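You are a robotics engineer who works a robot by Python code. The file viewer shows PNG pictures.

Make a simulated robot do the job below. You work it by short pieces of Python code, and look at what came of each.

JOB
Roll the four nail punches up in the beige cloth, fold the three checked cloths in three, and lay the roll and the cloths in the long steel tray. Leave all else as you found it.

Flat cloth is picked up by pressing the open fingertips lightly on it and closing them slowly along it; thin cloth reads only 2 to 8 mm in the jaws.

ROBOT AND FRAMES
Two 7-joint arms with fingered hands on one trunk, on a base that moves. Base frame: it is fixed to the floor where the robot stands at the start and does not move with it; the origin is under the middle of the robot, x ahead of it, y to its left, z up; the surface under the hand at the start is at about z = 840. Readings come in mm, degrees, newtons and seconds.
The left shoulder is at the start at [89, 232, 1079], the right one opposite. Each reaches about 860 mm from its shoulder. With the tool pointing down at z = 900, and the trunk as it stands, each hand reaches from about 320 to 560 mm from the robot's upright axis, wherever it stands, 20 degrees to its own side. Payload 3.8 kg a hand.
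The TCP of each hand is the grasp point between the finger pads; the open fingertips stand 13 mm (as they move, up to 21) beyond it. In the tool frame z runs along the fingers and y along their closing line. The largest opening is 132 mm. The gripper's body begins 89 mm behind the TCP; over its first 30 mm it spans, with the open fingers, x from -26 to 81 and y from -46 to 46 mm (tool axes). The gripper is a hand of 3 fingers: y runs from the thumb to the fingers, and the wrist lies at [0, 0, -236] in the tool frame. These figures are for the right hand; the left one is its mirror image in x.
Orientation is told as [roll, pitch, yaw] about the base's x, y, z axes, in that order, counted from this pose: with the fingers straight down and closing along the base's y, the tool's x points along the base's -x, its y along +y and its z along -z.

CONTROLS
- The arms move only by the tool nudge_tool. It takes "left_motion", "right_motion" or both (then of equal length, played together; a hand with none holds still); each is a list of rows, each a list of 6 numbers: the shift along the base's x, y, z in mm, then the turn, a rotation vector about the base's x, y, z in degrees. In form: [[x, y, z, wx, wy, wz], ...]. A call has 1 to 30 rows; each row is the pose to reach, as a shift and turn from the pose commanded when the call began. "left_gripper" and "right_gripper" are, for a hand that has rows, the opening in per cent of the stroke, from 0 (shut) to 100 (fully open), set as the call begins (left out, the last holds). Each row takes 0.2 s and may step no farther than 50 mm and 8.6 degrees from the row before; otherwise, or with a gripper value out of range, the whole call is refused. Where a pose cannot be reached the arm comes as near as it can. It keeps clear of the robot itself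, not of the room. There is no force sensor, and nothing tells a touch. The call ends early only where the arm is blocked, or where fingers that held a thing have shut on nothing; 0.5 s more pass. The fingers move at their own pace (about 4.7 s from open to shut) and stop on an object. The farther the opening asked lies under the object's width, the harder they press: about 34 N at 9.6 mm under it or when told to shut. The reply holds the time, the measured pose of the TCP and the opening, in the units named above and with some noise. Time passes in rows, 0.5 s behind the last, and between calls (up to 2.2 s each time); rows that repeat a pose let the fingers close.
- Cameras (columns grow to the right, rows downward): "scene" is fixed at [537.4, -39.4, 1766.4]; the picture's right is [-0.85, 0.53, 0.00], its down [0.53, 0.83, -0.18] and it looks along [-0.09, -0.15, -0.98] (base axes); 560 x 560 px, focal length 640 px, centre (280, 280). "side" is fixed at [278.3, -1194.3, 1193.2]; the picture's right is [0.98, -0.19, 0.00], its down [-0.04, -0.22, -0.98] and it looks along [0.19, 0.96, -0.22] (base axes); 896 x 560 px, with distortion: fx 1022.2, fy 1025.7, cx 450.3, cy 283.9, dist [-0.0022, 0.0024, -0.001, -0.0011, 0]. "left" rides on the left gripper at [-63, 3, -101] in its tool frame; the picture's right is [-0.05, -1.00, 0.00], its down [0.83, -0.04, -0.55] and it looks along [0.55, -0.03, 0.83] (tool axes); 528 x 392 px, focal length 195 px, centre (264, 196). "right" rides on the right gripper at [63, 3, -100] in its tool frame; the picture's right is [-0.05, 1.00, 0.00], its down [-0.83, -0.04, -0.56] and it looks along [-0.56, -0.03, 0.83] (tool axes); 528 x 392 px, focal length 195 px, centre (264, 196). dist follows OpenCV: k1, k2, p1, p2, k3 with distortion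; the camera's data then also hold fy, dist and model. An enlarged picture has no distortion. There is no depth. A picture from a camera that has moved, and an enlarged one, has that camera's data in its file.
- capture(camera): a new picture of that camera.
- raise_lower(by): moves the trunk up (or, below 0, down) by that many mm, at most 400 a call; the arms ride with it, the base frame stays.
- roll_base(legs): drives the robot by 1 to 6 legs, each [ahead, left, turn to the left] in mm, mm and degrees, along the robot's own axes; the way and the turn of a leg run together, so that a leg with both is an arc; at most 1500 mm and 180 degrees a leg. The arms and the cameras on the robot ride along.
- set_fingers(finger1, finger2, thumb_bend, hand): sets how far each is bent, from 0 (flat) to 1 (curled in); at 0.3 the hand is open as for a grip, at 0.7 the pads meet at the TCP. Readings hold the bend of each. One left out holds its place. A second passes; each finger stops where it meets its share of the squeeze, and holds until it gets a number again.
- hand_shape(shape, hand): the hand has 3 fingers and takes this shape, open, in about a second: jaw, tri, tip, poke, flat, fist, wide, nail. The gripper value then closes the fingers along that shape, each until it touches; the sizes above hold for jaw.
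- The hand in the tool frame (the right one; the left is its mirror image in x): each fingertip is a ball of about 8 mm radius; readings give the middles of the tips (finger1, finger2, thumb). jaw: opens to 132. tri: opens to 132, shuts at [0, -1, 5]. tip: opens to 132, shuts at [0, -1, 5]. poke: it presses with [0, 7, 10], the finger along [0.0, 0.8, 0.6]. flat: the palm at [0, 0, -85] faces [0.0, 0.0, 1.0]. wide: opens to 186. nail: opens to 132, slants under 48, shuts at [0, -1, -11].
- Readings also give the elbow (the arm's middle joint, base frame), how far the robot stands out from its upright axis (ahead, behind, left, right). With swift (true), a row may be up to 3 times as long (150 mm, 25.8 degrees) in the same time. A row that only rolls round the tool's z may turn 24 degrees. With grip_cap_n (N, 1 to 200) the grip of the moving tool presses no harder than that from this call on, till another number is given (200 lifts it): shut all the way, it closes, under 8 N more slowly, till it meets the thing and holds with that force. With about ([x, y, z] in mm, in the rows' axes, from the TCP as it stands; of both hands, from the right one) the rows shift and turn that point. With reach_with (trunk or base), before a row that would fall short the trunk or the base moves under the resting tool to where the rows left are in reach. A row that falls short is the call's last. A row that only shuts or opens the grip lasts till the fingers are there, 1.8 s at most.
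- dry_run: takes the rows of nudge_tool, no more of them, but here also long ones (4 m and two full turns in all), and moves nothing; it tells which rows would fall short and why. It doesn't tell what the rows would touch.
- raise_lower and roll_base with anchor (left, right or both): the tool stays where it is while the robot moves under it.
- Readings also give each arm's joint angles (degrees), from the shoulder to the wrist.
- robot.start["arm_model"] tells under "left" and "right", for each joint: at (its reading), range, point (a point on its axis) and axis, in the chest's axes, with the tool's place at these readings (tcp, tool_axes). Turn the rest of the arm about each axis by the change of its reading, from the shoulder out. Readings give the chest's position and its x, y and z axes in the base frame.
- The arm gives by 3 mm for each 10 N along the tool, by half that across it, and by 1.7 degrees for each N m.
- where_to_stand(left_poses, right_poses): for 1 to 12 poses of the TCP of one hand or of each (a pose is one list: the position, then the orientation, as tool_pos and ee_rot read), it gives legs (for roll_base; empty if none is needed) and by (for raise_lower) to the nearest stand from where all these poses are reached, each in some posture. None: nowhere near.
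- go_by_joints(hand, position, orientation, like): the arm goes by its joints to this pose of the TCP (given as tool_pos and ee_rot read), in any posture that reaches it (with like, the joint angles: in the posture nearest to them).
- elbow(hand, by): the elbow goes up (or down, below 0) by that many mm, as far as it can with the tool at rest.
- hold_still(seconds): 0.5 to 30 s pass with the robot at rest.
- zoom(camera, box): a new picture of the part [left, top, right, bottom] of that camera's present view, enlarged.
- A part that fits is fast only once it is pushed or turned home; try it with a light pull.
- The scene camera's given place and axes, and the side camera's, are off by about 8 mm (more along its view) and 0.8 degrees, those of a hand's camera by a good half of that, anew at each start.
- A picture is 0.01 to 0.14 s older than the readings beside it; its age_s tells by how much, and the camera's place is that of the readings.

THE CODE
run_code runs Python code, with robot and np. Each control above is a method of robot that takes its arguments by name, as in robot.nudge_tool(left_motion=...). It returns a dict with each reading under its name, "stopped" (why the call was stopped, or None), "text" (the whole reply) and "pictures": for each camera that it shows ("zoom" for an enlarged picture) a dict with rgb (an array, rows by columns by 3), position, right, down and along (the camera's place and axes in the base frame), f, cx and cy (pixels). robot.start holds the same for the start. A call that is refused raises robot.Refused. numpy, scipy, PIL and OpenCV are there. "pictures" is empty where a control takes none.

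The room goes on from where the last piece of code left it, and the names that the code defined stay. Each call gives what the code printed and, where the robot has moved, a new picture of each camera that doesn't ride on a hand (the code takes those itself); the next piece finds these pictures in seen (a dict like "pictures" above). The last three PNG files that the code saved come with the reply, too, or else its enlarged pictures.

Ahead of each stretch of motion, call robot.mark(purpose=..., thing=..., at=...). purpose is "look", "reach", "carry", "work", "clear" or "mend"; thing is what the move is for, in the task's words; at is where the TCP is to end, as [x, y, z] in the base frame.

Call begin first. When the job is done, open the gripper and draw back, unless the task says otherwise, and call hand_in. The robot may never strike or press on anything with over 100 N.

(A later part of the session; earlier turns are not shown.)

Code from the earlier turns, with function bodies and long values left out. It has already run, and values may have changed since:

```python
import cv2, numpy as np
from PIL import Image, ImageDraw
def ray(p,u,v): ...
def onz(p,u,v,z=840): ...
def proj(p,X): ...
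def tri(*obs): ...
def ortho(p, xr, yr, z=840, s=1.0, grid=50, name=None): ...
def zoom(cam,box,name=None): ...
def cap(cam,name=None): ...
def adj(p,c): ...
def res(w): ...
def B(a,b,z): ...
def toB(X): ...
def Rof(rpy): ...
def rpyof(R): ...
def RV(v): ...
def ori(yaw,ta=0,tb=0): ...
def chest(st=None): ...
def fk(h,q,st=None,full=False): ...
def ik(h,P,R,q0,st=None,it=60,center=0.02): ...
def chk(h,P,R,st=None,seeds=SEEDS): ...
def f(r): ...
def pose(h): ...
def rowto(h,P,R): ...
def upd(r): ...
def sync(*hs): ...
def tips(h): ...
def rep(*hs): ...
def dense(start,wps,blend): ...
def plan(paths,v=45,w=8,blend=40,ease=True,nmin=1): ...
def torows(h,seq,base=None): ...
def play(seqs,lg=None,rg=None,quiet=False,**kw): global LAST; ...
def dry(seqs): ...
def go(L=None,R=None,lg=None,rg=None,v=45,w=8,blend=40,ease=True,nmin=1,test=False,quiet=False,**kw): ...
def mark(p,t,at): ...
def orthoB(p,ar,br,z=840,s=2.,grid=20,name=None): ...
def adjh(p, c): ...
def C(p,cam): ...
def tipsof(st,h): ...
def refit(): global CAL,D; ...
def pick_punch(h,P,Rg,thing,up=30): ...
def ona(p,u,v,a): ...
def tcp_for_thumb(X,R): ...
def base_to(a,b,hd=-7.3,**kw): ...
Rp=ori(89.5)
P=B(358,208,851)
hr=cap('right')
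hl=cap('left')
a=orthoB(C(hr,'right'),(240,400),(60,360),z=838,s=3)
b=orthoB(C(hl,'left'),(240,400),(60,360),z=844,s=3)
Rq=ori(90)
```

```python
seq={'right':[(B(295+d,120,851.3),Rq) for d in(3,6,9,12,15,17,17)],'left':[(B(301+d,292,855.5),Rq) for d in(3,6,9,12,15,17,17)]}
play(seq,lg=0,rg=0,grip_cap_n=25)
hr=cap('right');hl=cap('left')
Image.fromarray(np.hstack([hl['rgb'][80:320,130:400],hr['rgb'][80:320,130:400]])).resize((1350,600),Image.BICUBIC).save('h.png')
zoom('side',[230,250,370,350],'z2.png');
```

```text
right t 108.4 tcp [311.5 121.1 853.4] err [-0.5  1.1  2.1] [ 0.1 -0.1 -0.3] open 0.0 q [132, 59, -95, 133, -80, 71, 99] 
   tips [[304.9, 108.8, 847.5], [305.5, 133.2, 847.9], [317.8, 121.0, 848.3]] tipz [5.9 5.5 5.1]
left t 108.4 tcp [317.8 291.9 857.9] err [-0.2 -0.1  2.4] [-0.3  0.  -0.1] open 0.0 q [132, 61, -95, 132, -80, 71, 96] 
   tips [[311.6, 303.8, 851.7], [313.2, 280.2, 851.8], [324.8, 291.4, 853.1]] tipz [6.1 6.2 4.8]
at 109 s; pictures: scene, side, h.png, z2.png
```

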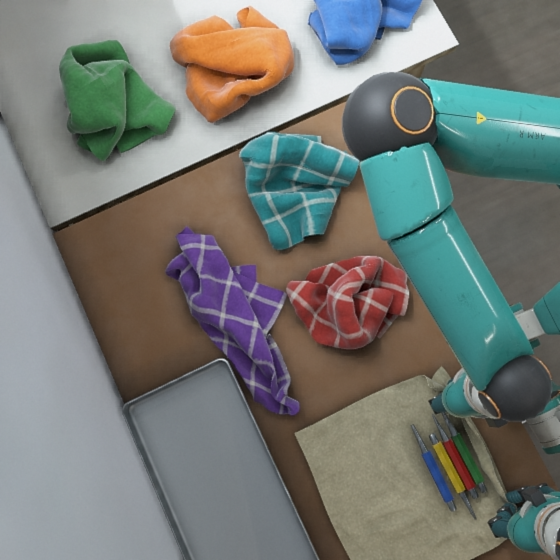

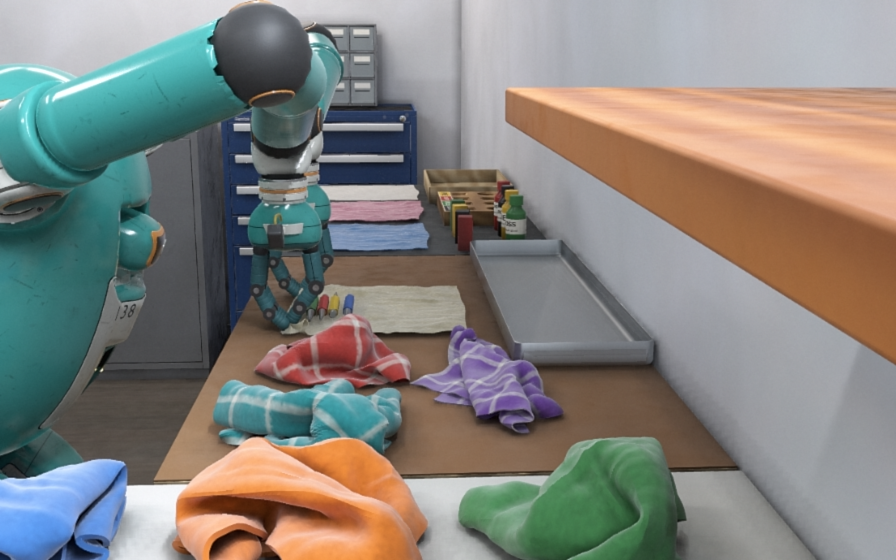

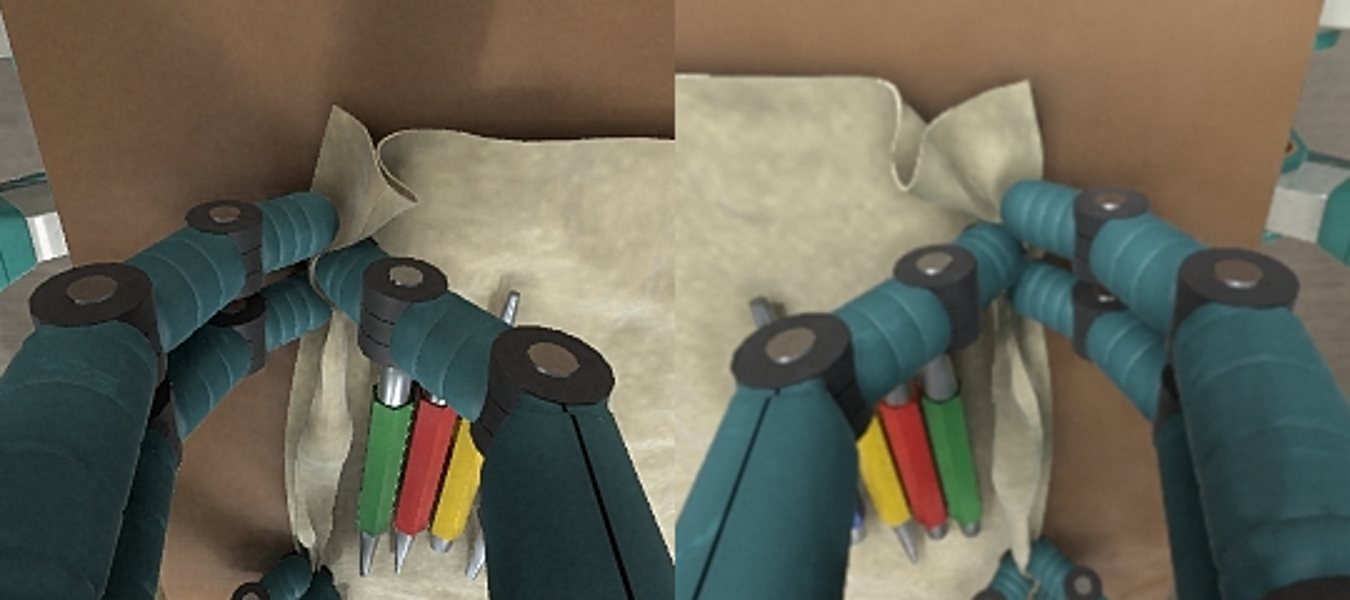

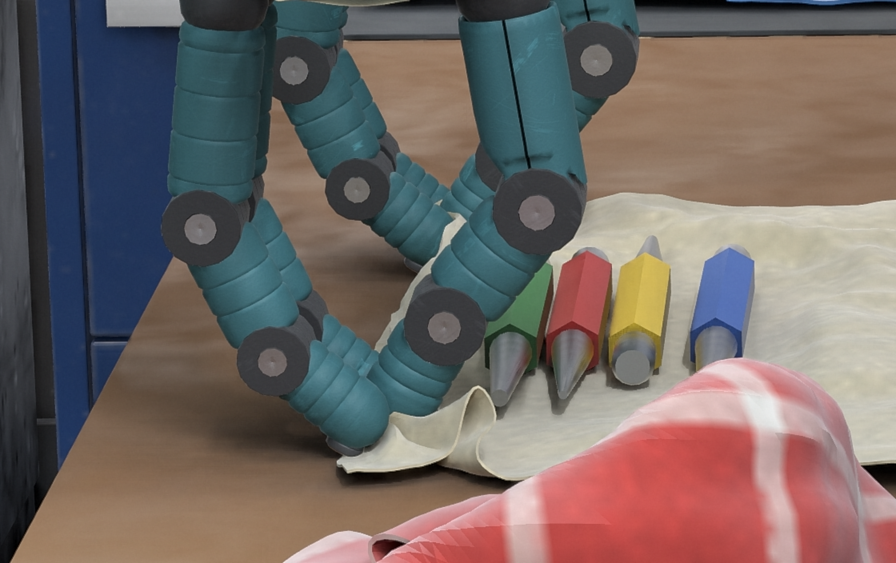

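```python
def both(pts,bL=293,bR=119,daL=5,zL=857.5,zR=853.,**kw):
    return go(L=[(B(a+daL,bL,zL+h),ori(90,t)) for a,h,t in pts],R=[(B(a,bR,zR+h),ori(90,t)) for a,h,t in pts],**kw)
mark('work','beige cloth over the punches',B(372,119,885))
both([(314,18,0),(332,34,6),(370,32,15)],v=9,blend=14)
hr=cap('right');hl=cap('left')
Image.fromarray(np.hstack([hl['rgb'][40:320,130:400],hr['rgb'][40:320,130:400]])).resize((1350,700),Image.BICUBIC).save('h.png')
zoom('side',[260,240,410,350],'z2.png');zoom('scene',[340,340,560,560],'z3.png');
```

```text
left t 111.4 tcp [374.9 292.8 889.8] err [-0.1 -0.2  0.3] [-0.1 -0.3 -0.2] open 0.0 q [129, 58, -91, 107, -61, 83, 72] 
   tips [[370.1, 304.7, 886.0], [369.3, 281.2, 886.4], [380.2, 293.8, 884.5]] tipz [4.9 4.7 3.8]
right t 111.4 tcp [370.4 120.1 885.8] err [0.4 1.1 0.8] [ 0.2 -0.  -0.3] open 0.0 q [128, 58, -91, 108, -61, 83, 74] 
   tips [[363.9, 108.8, 880.8], [363.8, 132.7, 882.1], [373.4, 120.2, 880.9]] tipz [6.5 5.4 4. ]
at 111 s; pictures: scene, side, h.png, z2.png, z3.png
```

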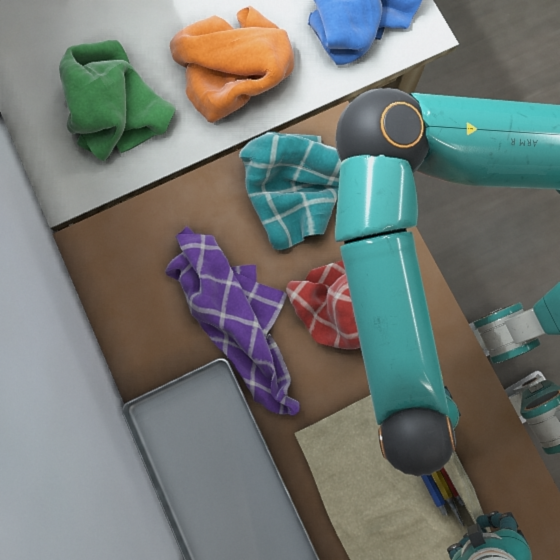

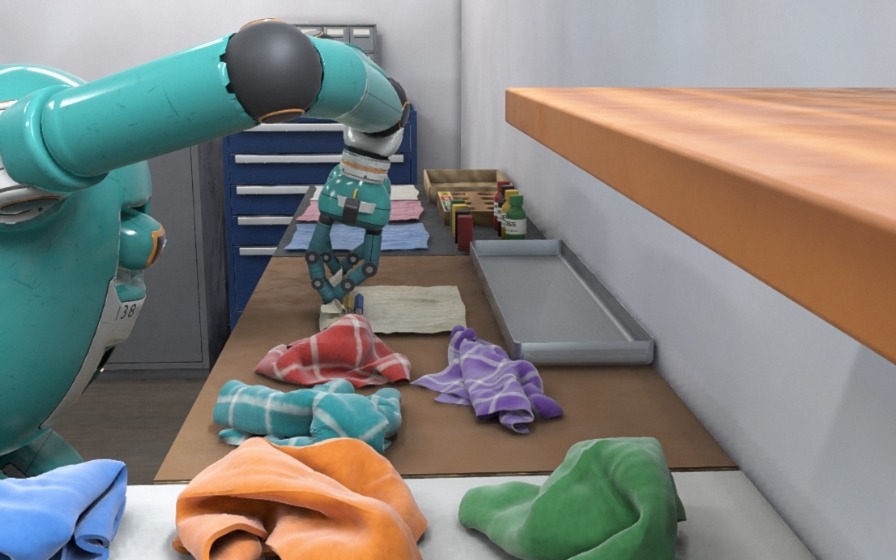

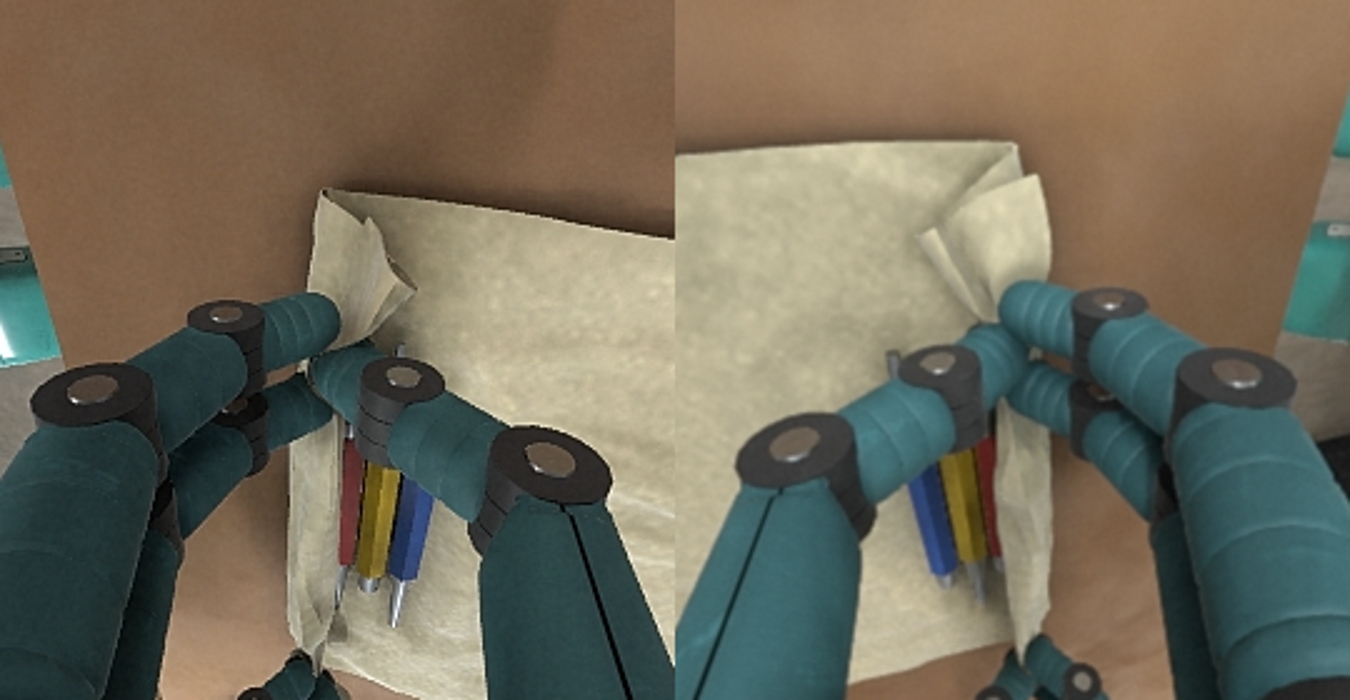

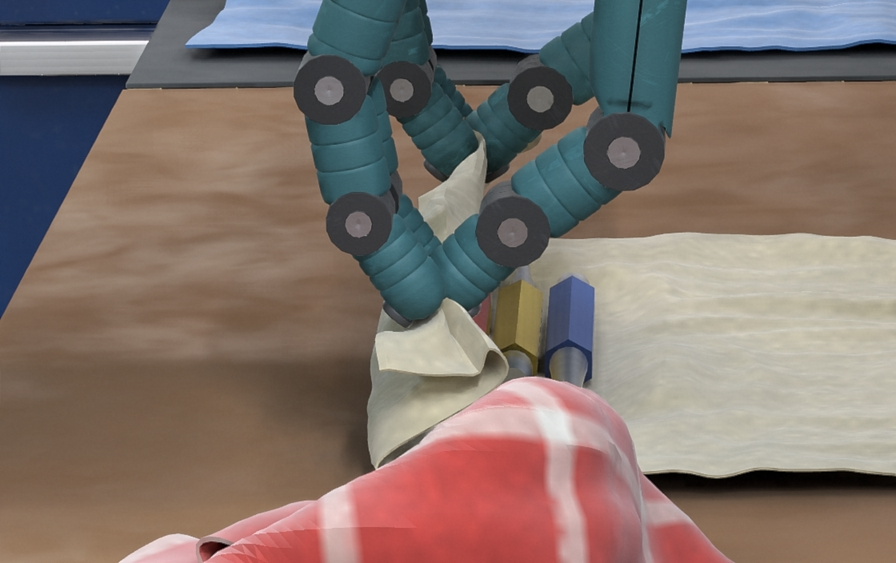

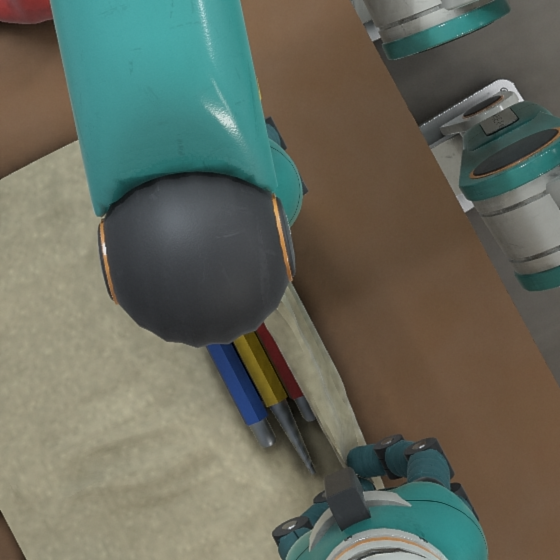

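```python
mark('work','beige cloth over the punches',B(406,119,875))
both([(392,28,24),(406,21,30)],v=9,blend=10)
hr=cap('right');hl=cap('left')
Image.fromarray(np.hstack([hl['rgb'][40:320,130:400],hr['rgb'][40:320,130:400]])).resize((1350,700),Image.BICUBIC).save('h.png')
zoom('side',[290,250,440,360],'z2.png');zoom('scene',[320,340,540,560],'z3.png');
```

```text
left t 113.1 tcp [411.3 292.5 878.3] err [ 0.3 -0.5 -0.2] [ 0.   0.1 -0. ] open 0.0 q [124, 49, -92, 83, -51, 95, 57] 
   tips [[405.5, 304.4, 876.0], [404.9, 280.9, 876.5], [413.8, 292.9, 872.5]] tipz [4.9 4.7 3.7]
right t 113.1 tcp [405.7 120.  874.4] err [-0.3  1.   0.4] [0.1 0.1 0. ] open 0.0 q [123, 49, -92, 85, -51, 94, 59] 
   tips [[398.2, 108.6, 871.3], [398.3, 132.5, 872.5], [407.3, 120.1, 868.9]] tipz [6.5 5.4 4. ]
at 113 s; pictures: scene, side, h.png, z2.png, z3.png
```

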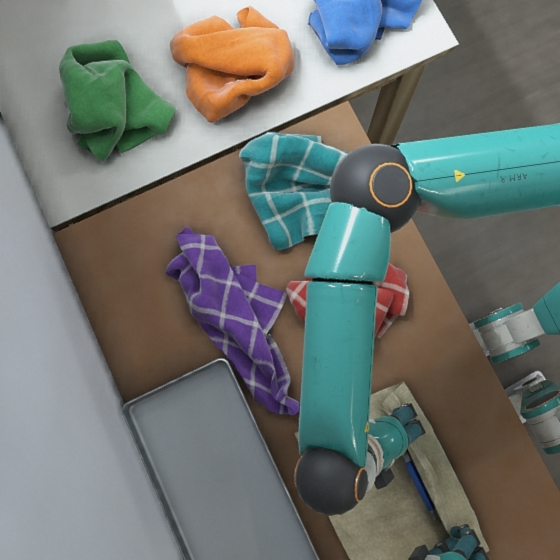

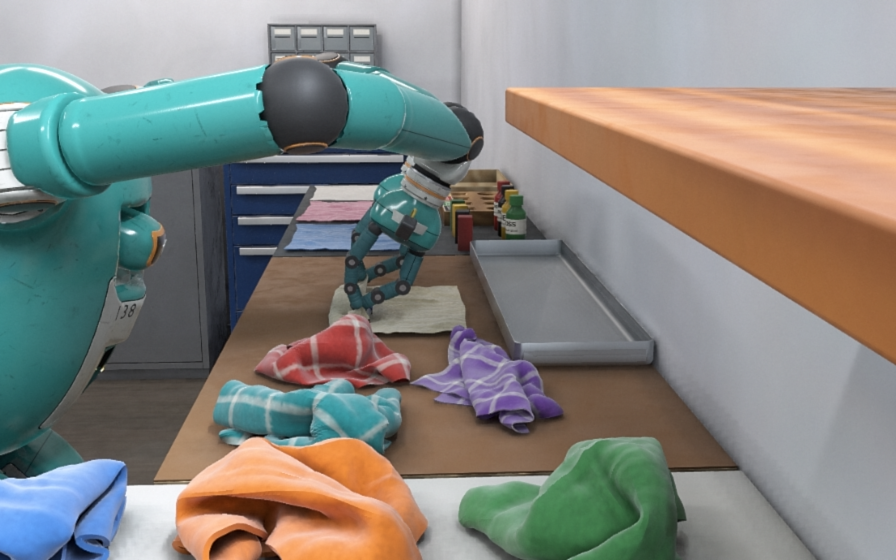

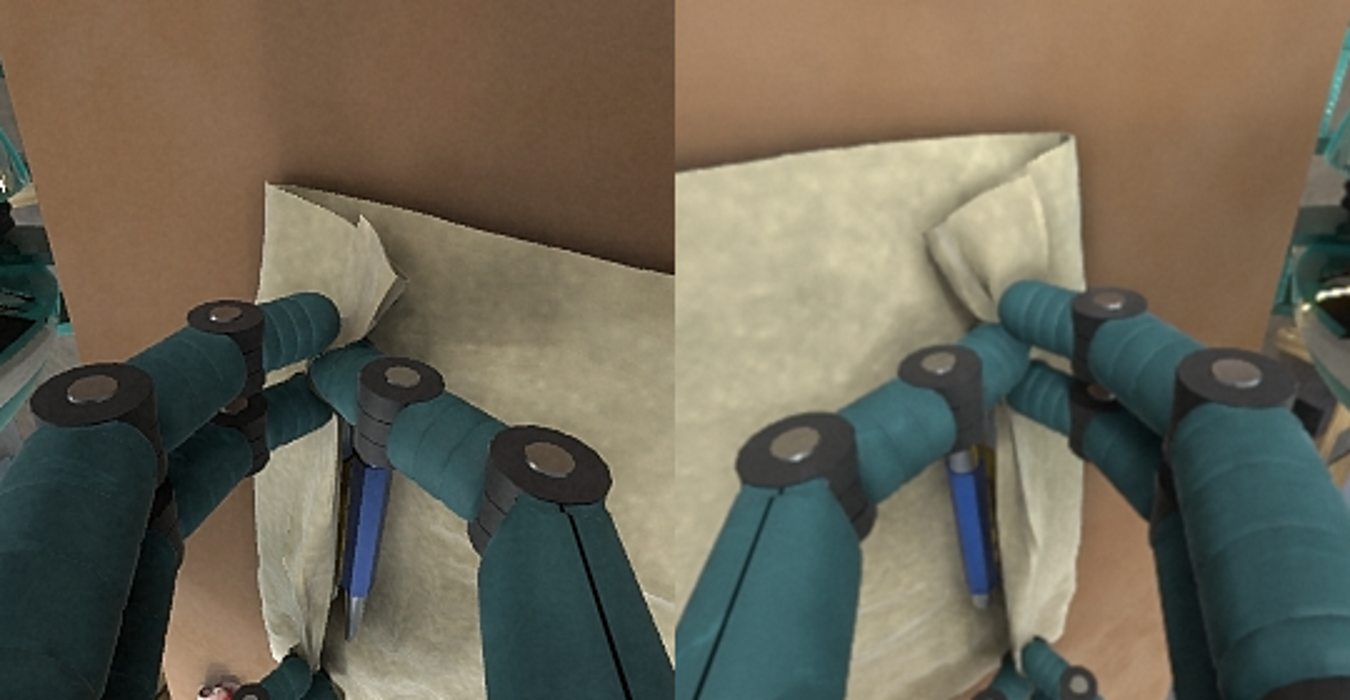

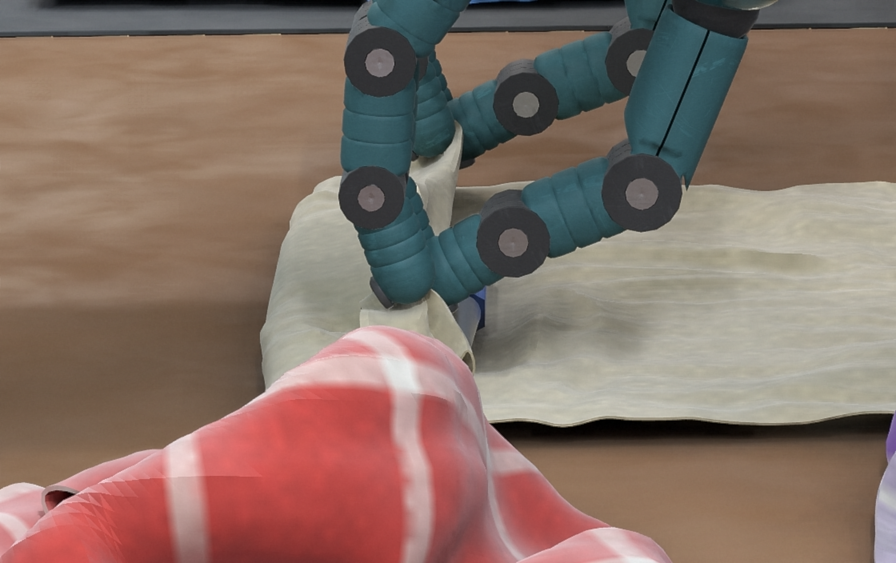

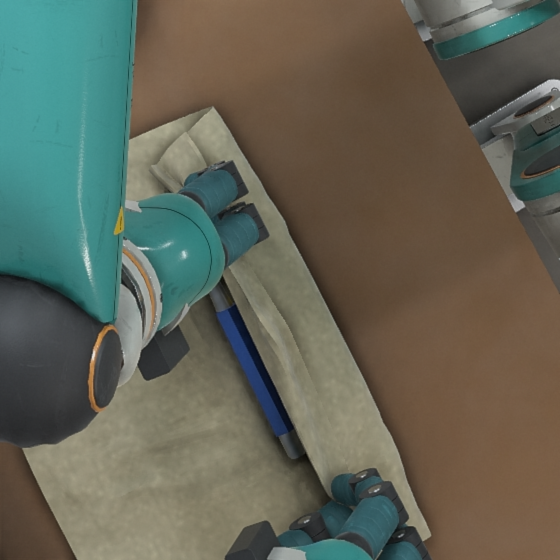

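```python
mark('clear','beige cloth over the punches',B(455,119,915))
both([(424,22,30),(448,26,28),(458,60,20)],v=7,blend=10,lg=26,rg=26)
hr=cap('right');hl=cap('left')
Image.fromarray(np.hstack([hl['rgb'][0:320,100:430],hr['rgb'][0:320,100:430]])).resize((1320,640),Image.BICUBIC).save('h.png')
zoom('side',[290,250,440,360],'z2.png');zoom('scene',[320,340,540,560],'z3.png');
```

```text
left t 116.1 tcp [463.8 293.1 917.3] err [ 0.8  0.1 -0.2] [-0.1 -0.   0. ] open 25.9 q [128, 48, -91, 78, -56, 96, 55] 
   tips [[442.3, 305.3, 920.0], [442.6, 281.1, 920.5], [483.1, 292.9, 905.2]] tipz [4.8 4.3 4.8]
right t 116.1 tcp [458.3 119.9 912.9] err [ 0.3  0.9 -0.1] [-0.2  0.   0. ] open 27.4 q [128, 48, -91, 79, -56, 96, 56] 
   tips [[437.1, 107.7, 914.6], [437.1, 131.4, 915.7], [476.9, 119.2, 902.0]] tipz [5.7 4.6 3.9]
at 116 s; pictures: scene, side, h.png, z2.png, z3.png
```

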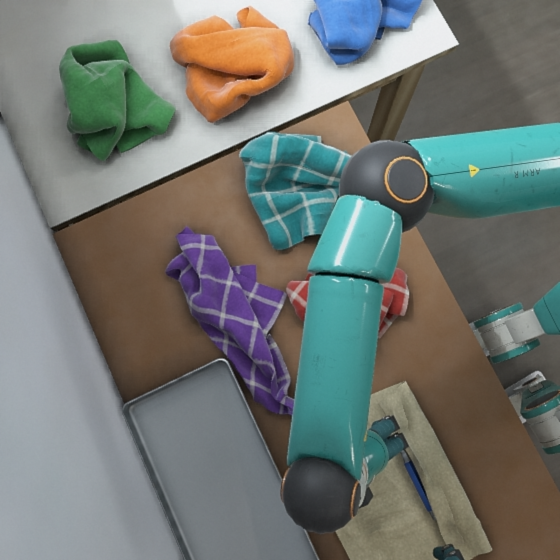

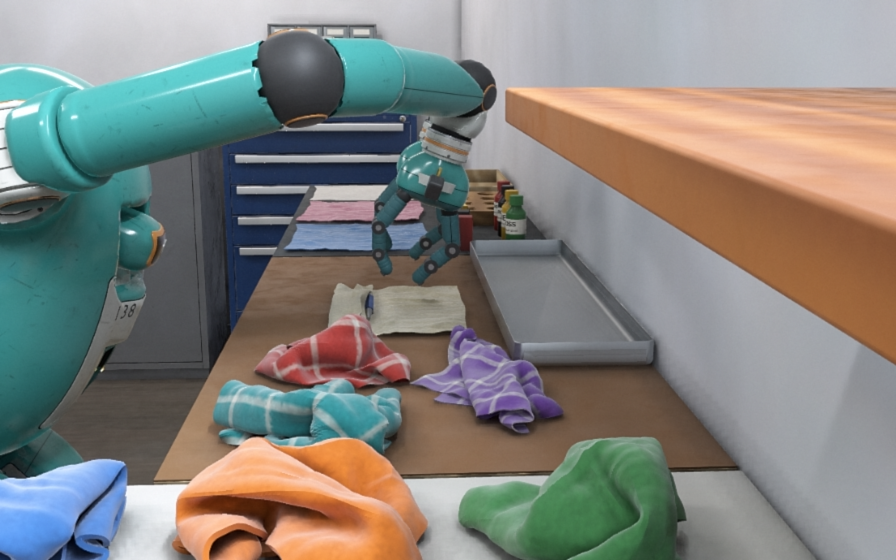

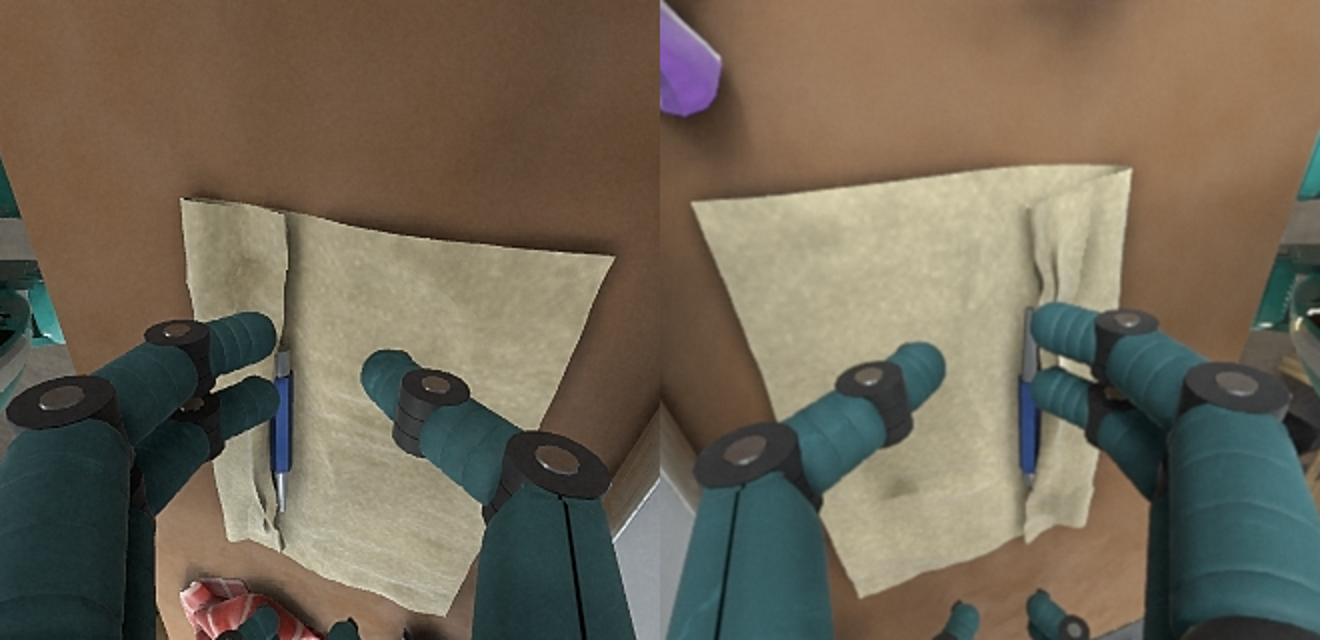

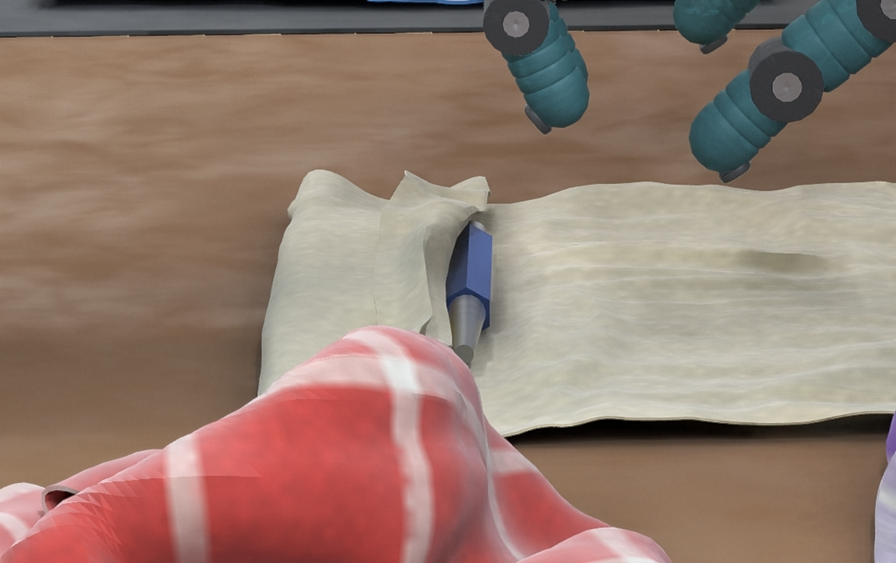

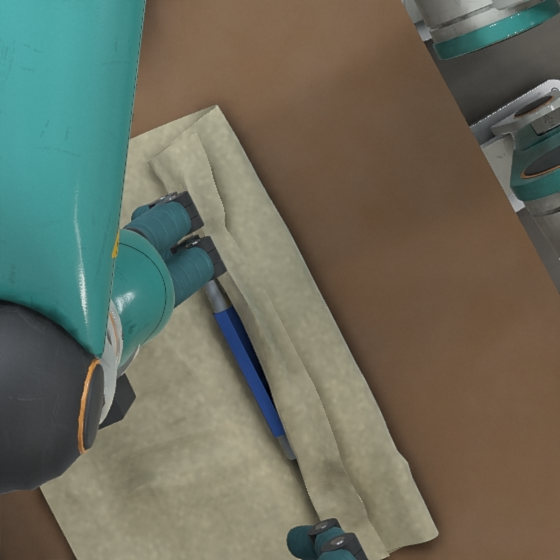

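```python
rep()
zs_=C(zoom('scene',[320,340,540,560]),'scene')
orthoB(zs_,(330,560),(60,360),z=858,s=3.5,name='o1.png')
a=orthoB(C(zoom('left',[130,60,330,280]),'left'),(340,460),(60,360),z=856,s=3.5)
b=orthoB(C(zoom('right',[200,60,400,280]),'right'),(340,460),(60,360),z=851,s=3.5)
Image.fromarray(np.vstack([a,b])).save('o2.png')
zoom('left',[160,80,300,290],'z1.png');
```

```text
left t 116.1 tcp [463.8 293.1 917.3] err [ 0.8  0.1 -0.2] [-0.1 -0.   0. ] open 25.9 q [128, 48, -91, 78, -56, 96, 55] 
   tips [[442.3, 305.3, 920.0], [442.6, 281.1, 920.5], [483.1, 292.9, 905.2]] tipz [4.8 4.3 4.8]
right t 116.1 tcp [458.3 119.9 912.9] err [ 0.3  0.9 -0.1] [-0.2  0.   0. ] open 27.4 q [128, 48, -91, 79, -56, 96, 56] 
   tips [[437.1, 107.7, 914.6], [437.1, 131.4, 915.7], [476.9, 119.2, 902.0]] tipz [5.7 4.6 3.9]
at 116 s; pictures: o1.png, o2.png, z1.png
```

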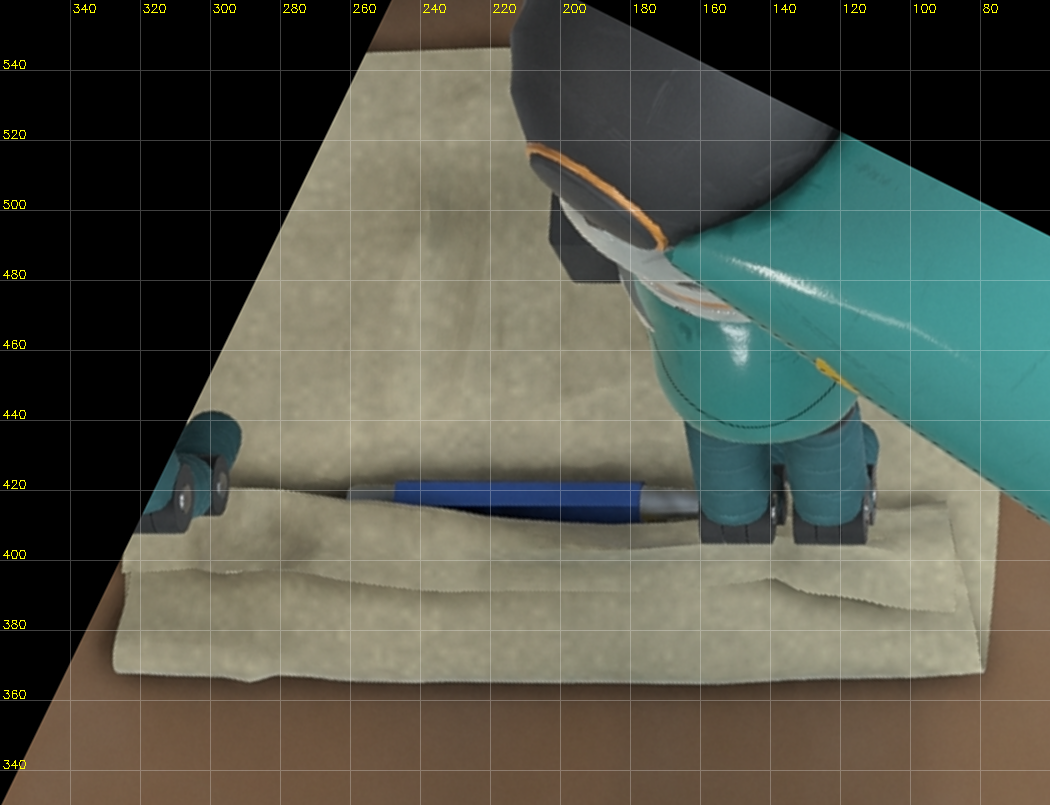

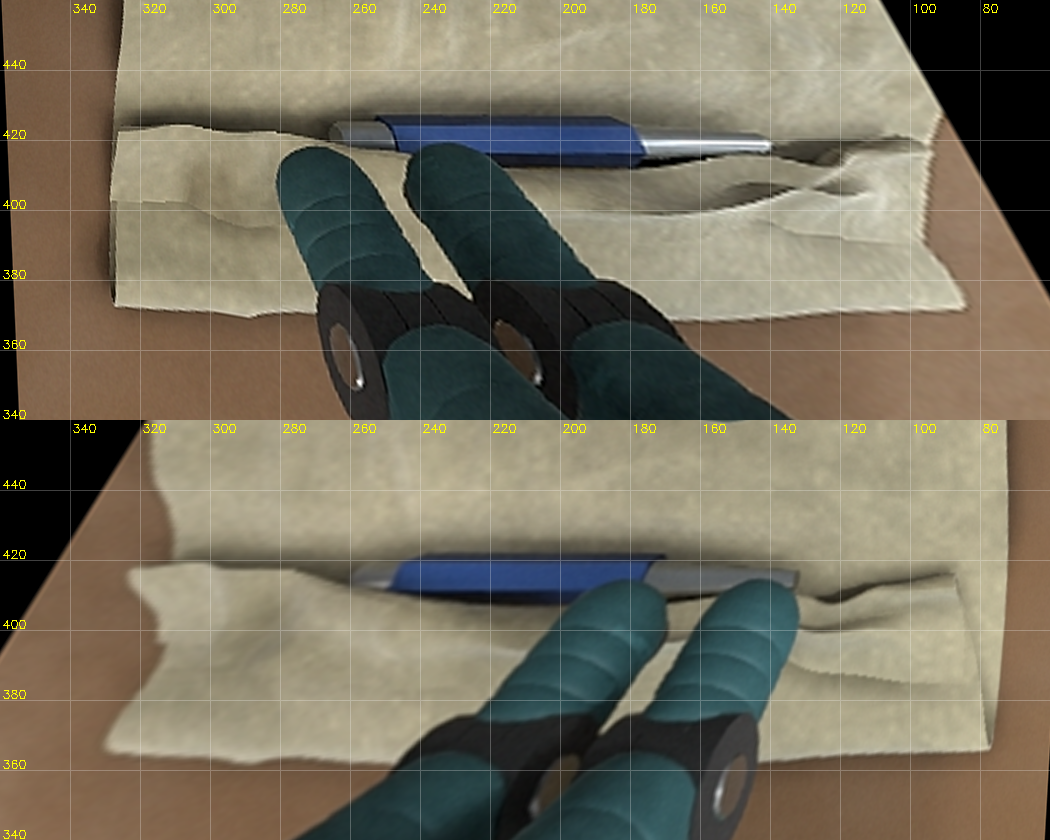

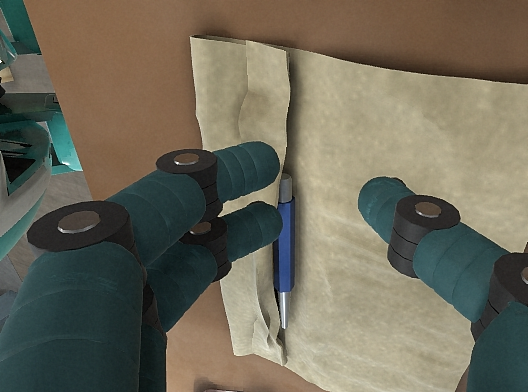

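```python
mark('work','beige cloth, hem',B(381,117,852))
go(L=[(B(400,294,890),ori(90,3)),(B(394,294,872),Rq),(B(394,294,857),Rq)],R=[(B(388,116,886),ori(90,3)),(B(381,116,868),Rq),(B(381,116,852.5),Rq)],lg=5,rg=5,v=16,blend=12)
def look2(box=(0,320,100,430),sc=2):
    global hl,hr
    hr=cap('right');hl=cap('left');r0,r1,c0,c1=box
    im=np.hstack([hl['rgb'][r0:r1,c0:c1],hr['rgb'][r0:r1,c0:c1]])
    Image.fromarray(im).resize((int(im.shape[1]*sc),int(im.shape[0]*sc)),Image.BICUBIC).save('h.png')
look2((60,300,150,380),3)
zoom('side',[290,250,440,360],'z2.png');
```

```text
left t 118.4 tcp [394.8 294.3 858.7] err [0.8 0.3 1.7] [-0.1  0.  -0.1] open 5.4 q [130, 59, -95, 117, -78, 73, 82] 
   tips [[384.9, 306.0, 853.6], [385.0, 282.1, 854.3], [406.1, 293.7, 854.5]] tipz [5.1 4.4 4.2]
right t 118.4 tcp [381.5 116.7 853.8] err [0.5 0.7 1.3] [0.3 0.1 0. ] open 4.8 q [129, 59, -95, 120, -78, 73, 84] 
   tips [[370.9, 104.0, 849.7], [374.3, 128.8, 849.4], [392.4, 116.4, 849.1]] tipz [4.1 4.5 4.7]
at 118 s; pictures: scene, side, h.png, z2.png
```

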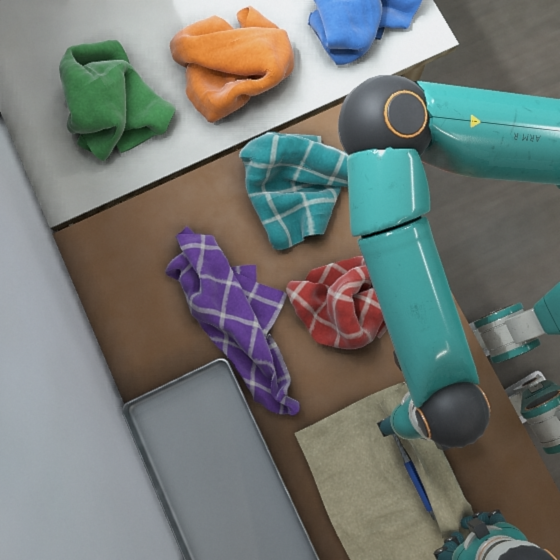

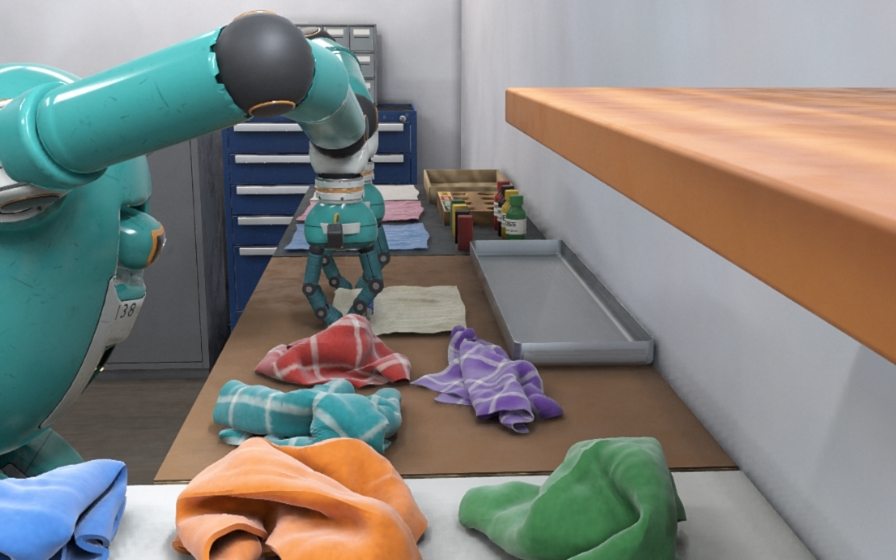

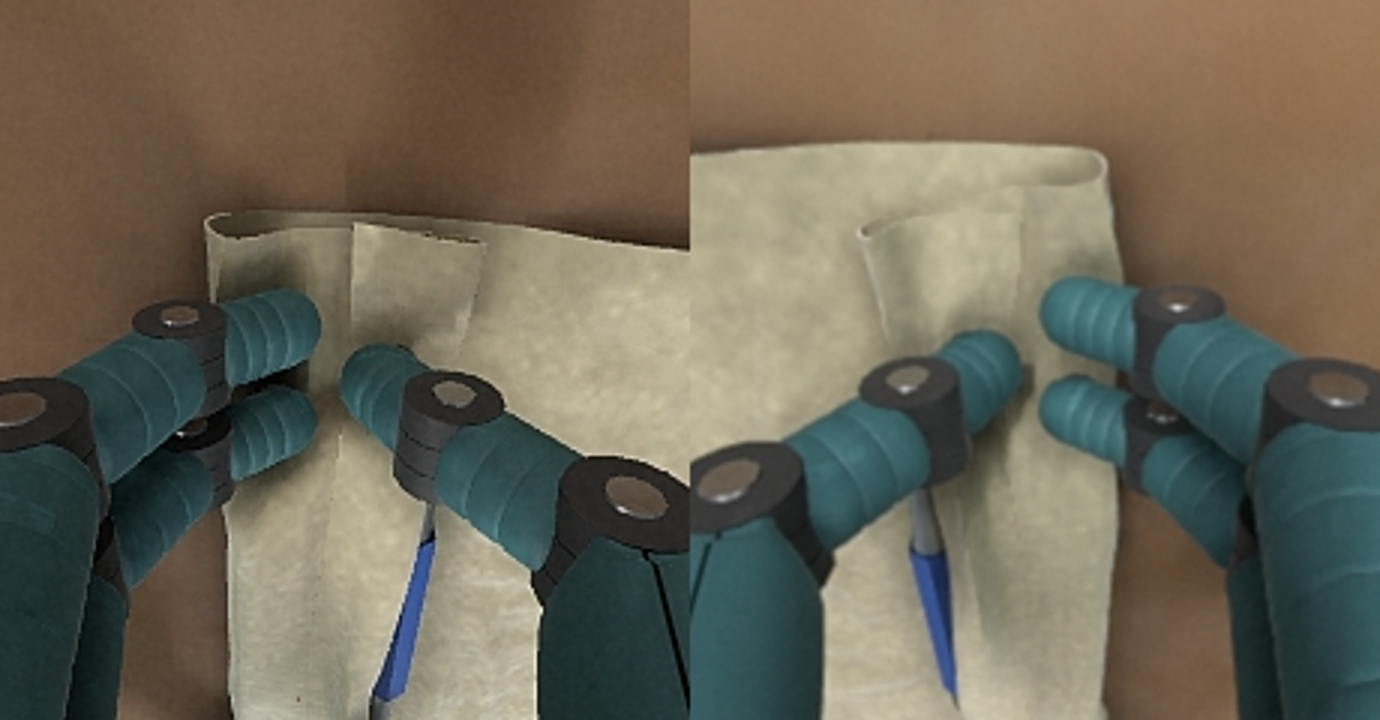

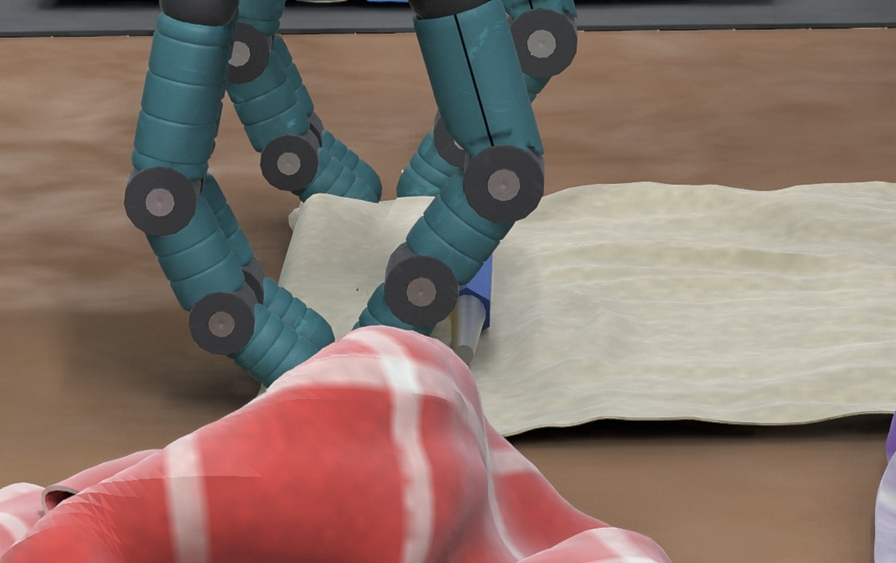

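```python
rep()
ds=(5,10,15,19,22)
seq={'right':[(B(381+d,116-d*.08,852.7),Rq) for d in ds],'left':[(B(394+d,294+d*.08,857.4),Rq) for d in ds]}
play(seq,lg=50,rg=50)
look2((60,300,150,380),3)
zoom('side',[290,250,440,360],'z2.png');zoom('scene',[320,340,540,560],'z3.png');
```

```text
left t 118.4 tcp [394.8 294.3 858.7] err [0.8 0.3 1.7] [-0.1  0.  -0.1] open 5.4 q [130, 59, -95, 117, -78, 73, 82] 
   tips [[384.9, 306.0, 853.6], [385.0, 282.1, 854.3], [406.1, 293.7, 854.5]] tipz [5.1 4.4 4.2]
right t 118.4 tcp [381.5 116.7 853.8] err [0.5 0.7 1.3] [0.3 0.1 0. ] open 4.8 q [129, 59, -95, 120, -78, 73, 84] 
   tips [[370.9, 104.0, 849.7], [374.3, 128.8, 849.4], [392.4, 116.4, 849.1]] tipz [4.1 4.5 4.7]
right t 119.9 tcp [403.6 114.7 852.9] err [0.6 0.5 0.2] [0.2 0.3 0.1] open 25.6 q [128, 59, -95, 115, -78, 74, 80] 
   tips [[394.1, 103.5, 852.6], [388.0, 127.3, 850.5], [418.1, 115.4, 852.5]] tipz [0.3 2.5 0.3]
left t 119.9 tcp [417.  296.2 858.7] err [1.  0.4 1.3] [0. 0. 0.] open 53.6 q [129, 58, -95, 112, -77, 74, 78] 
   tips [[384.1, 308.4, 854.6], [383.3, 284.4, 853.9], [454.0, 296.0, 854.9]] tipz [4.1 4.8 3.8]
at 120 s; pictures: scene, side, h.png, z2.png, z3.png
```

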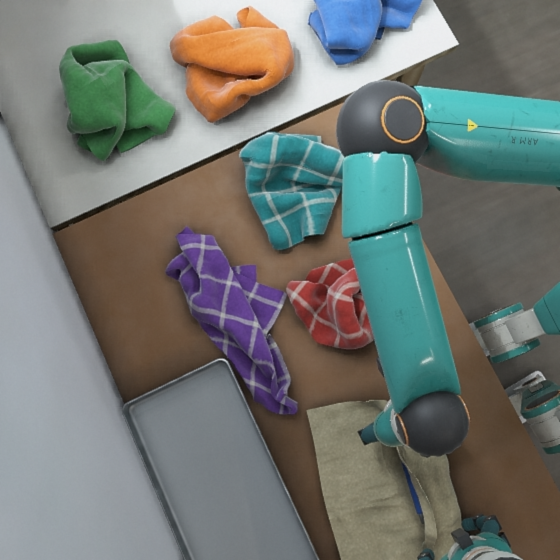

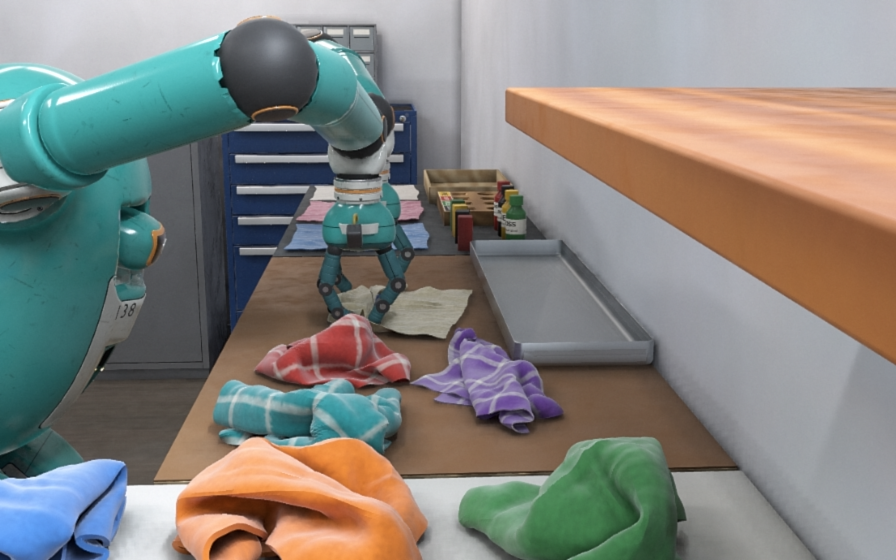

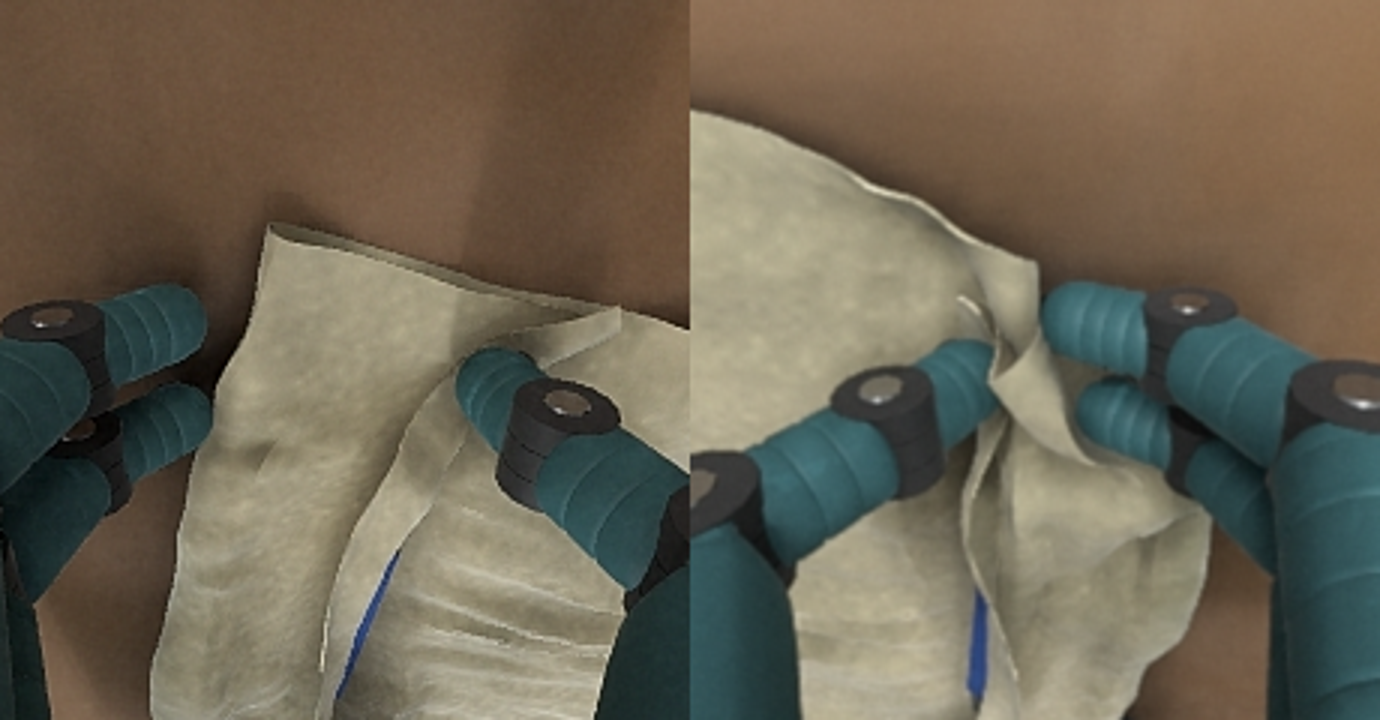

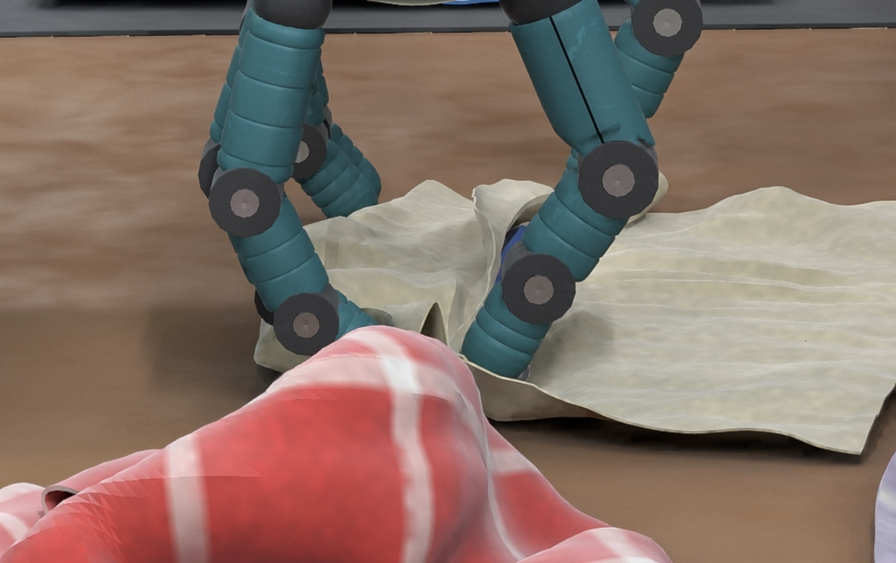

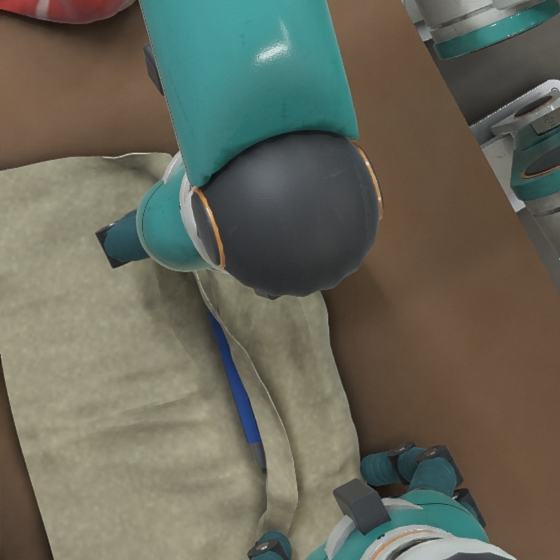

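```python
mark('mend','beige cloth',B(403,100,940))
go(L=[(B(416,296,875),Rq),(B(420,310,945),Rq)],R=[(B(403,114,872),Rq),(B(403,100,940),Rq)],v=14,blend=10)
look2((0,340,100,430),2)
zoom('side',[290,250,490,370],'z2.png')
zs_=C(zoom('scene',[280,340,520,560]),'scene')
orthoB(zs_,(330,580),(60,360),z=850,s=3.5,name='o1.png');
```

```text
left t 122.6 tcp [420.3 310.9 944.9] err [ 0.3  0.9 -0.1] [-0.1  0.2 -0. ] open 50.8 q [136, 63, -91, 109, -68, 83, 72] 
   tips [[387.4, 323.1, 940.9], [386.4, 299.0, 939.5], [454.2, 311.3, 940.6]] tipz [4.1 5.5 4.2]
right t 122.6 tcp [403.2 100.4 940.3] err [0.2 0.4 0.3] [0.2 0.3 0. ] open 49.7 q [137, 64, -91, 113, -68, 82, 76] 
   tips [[369.8, 88.2, 935.7], [369.7, 113.0, 935.4], [436.7, 100.7, 935.9]] tipz [4.7 5.1 4.2]
at 123 s; pictures: scene, side, h.png, z2.png, o1.png
```

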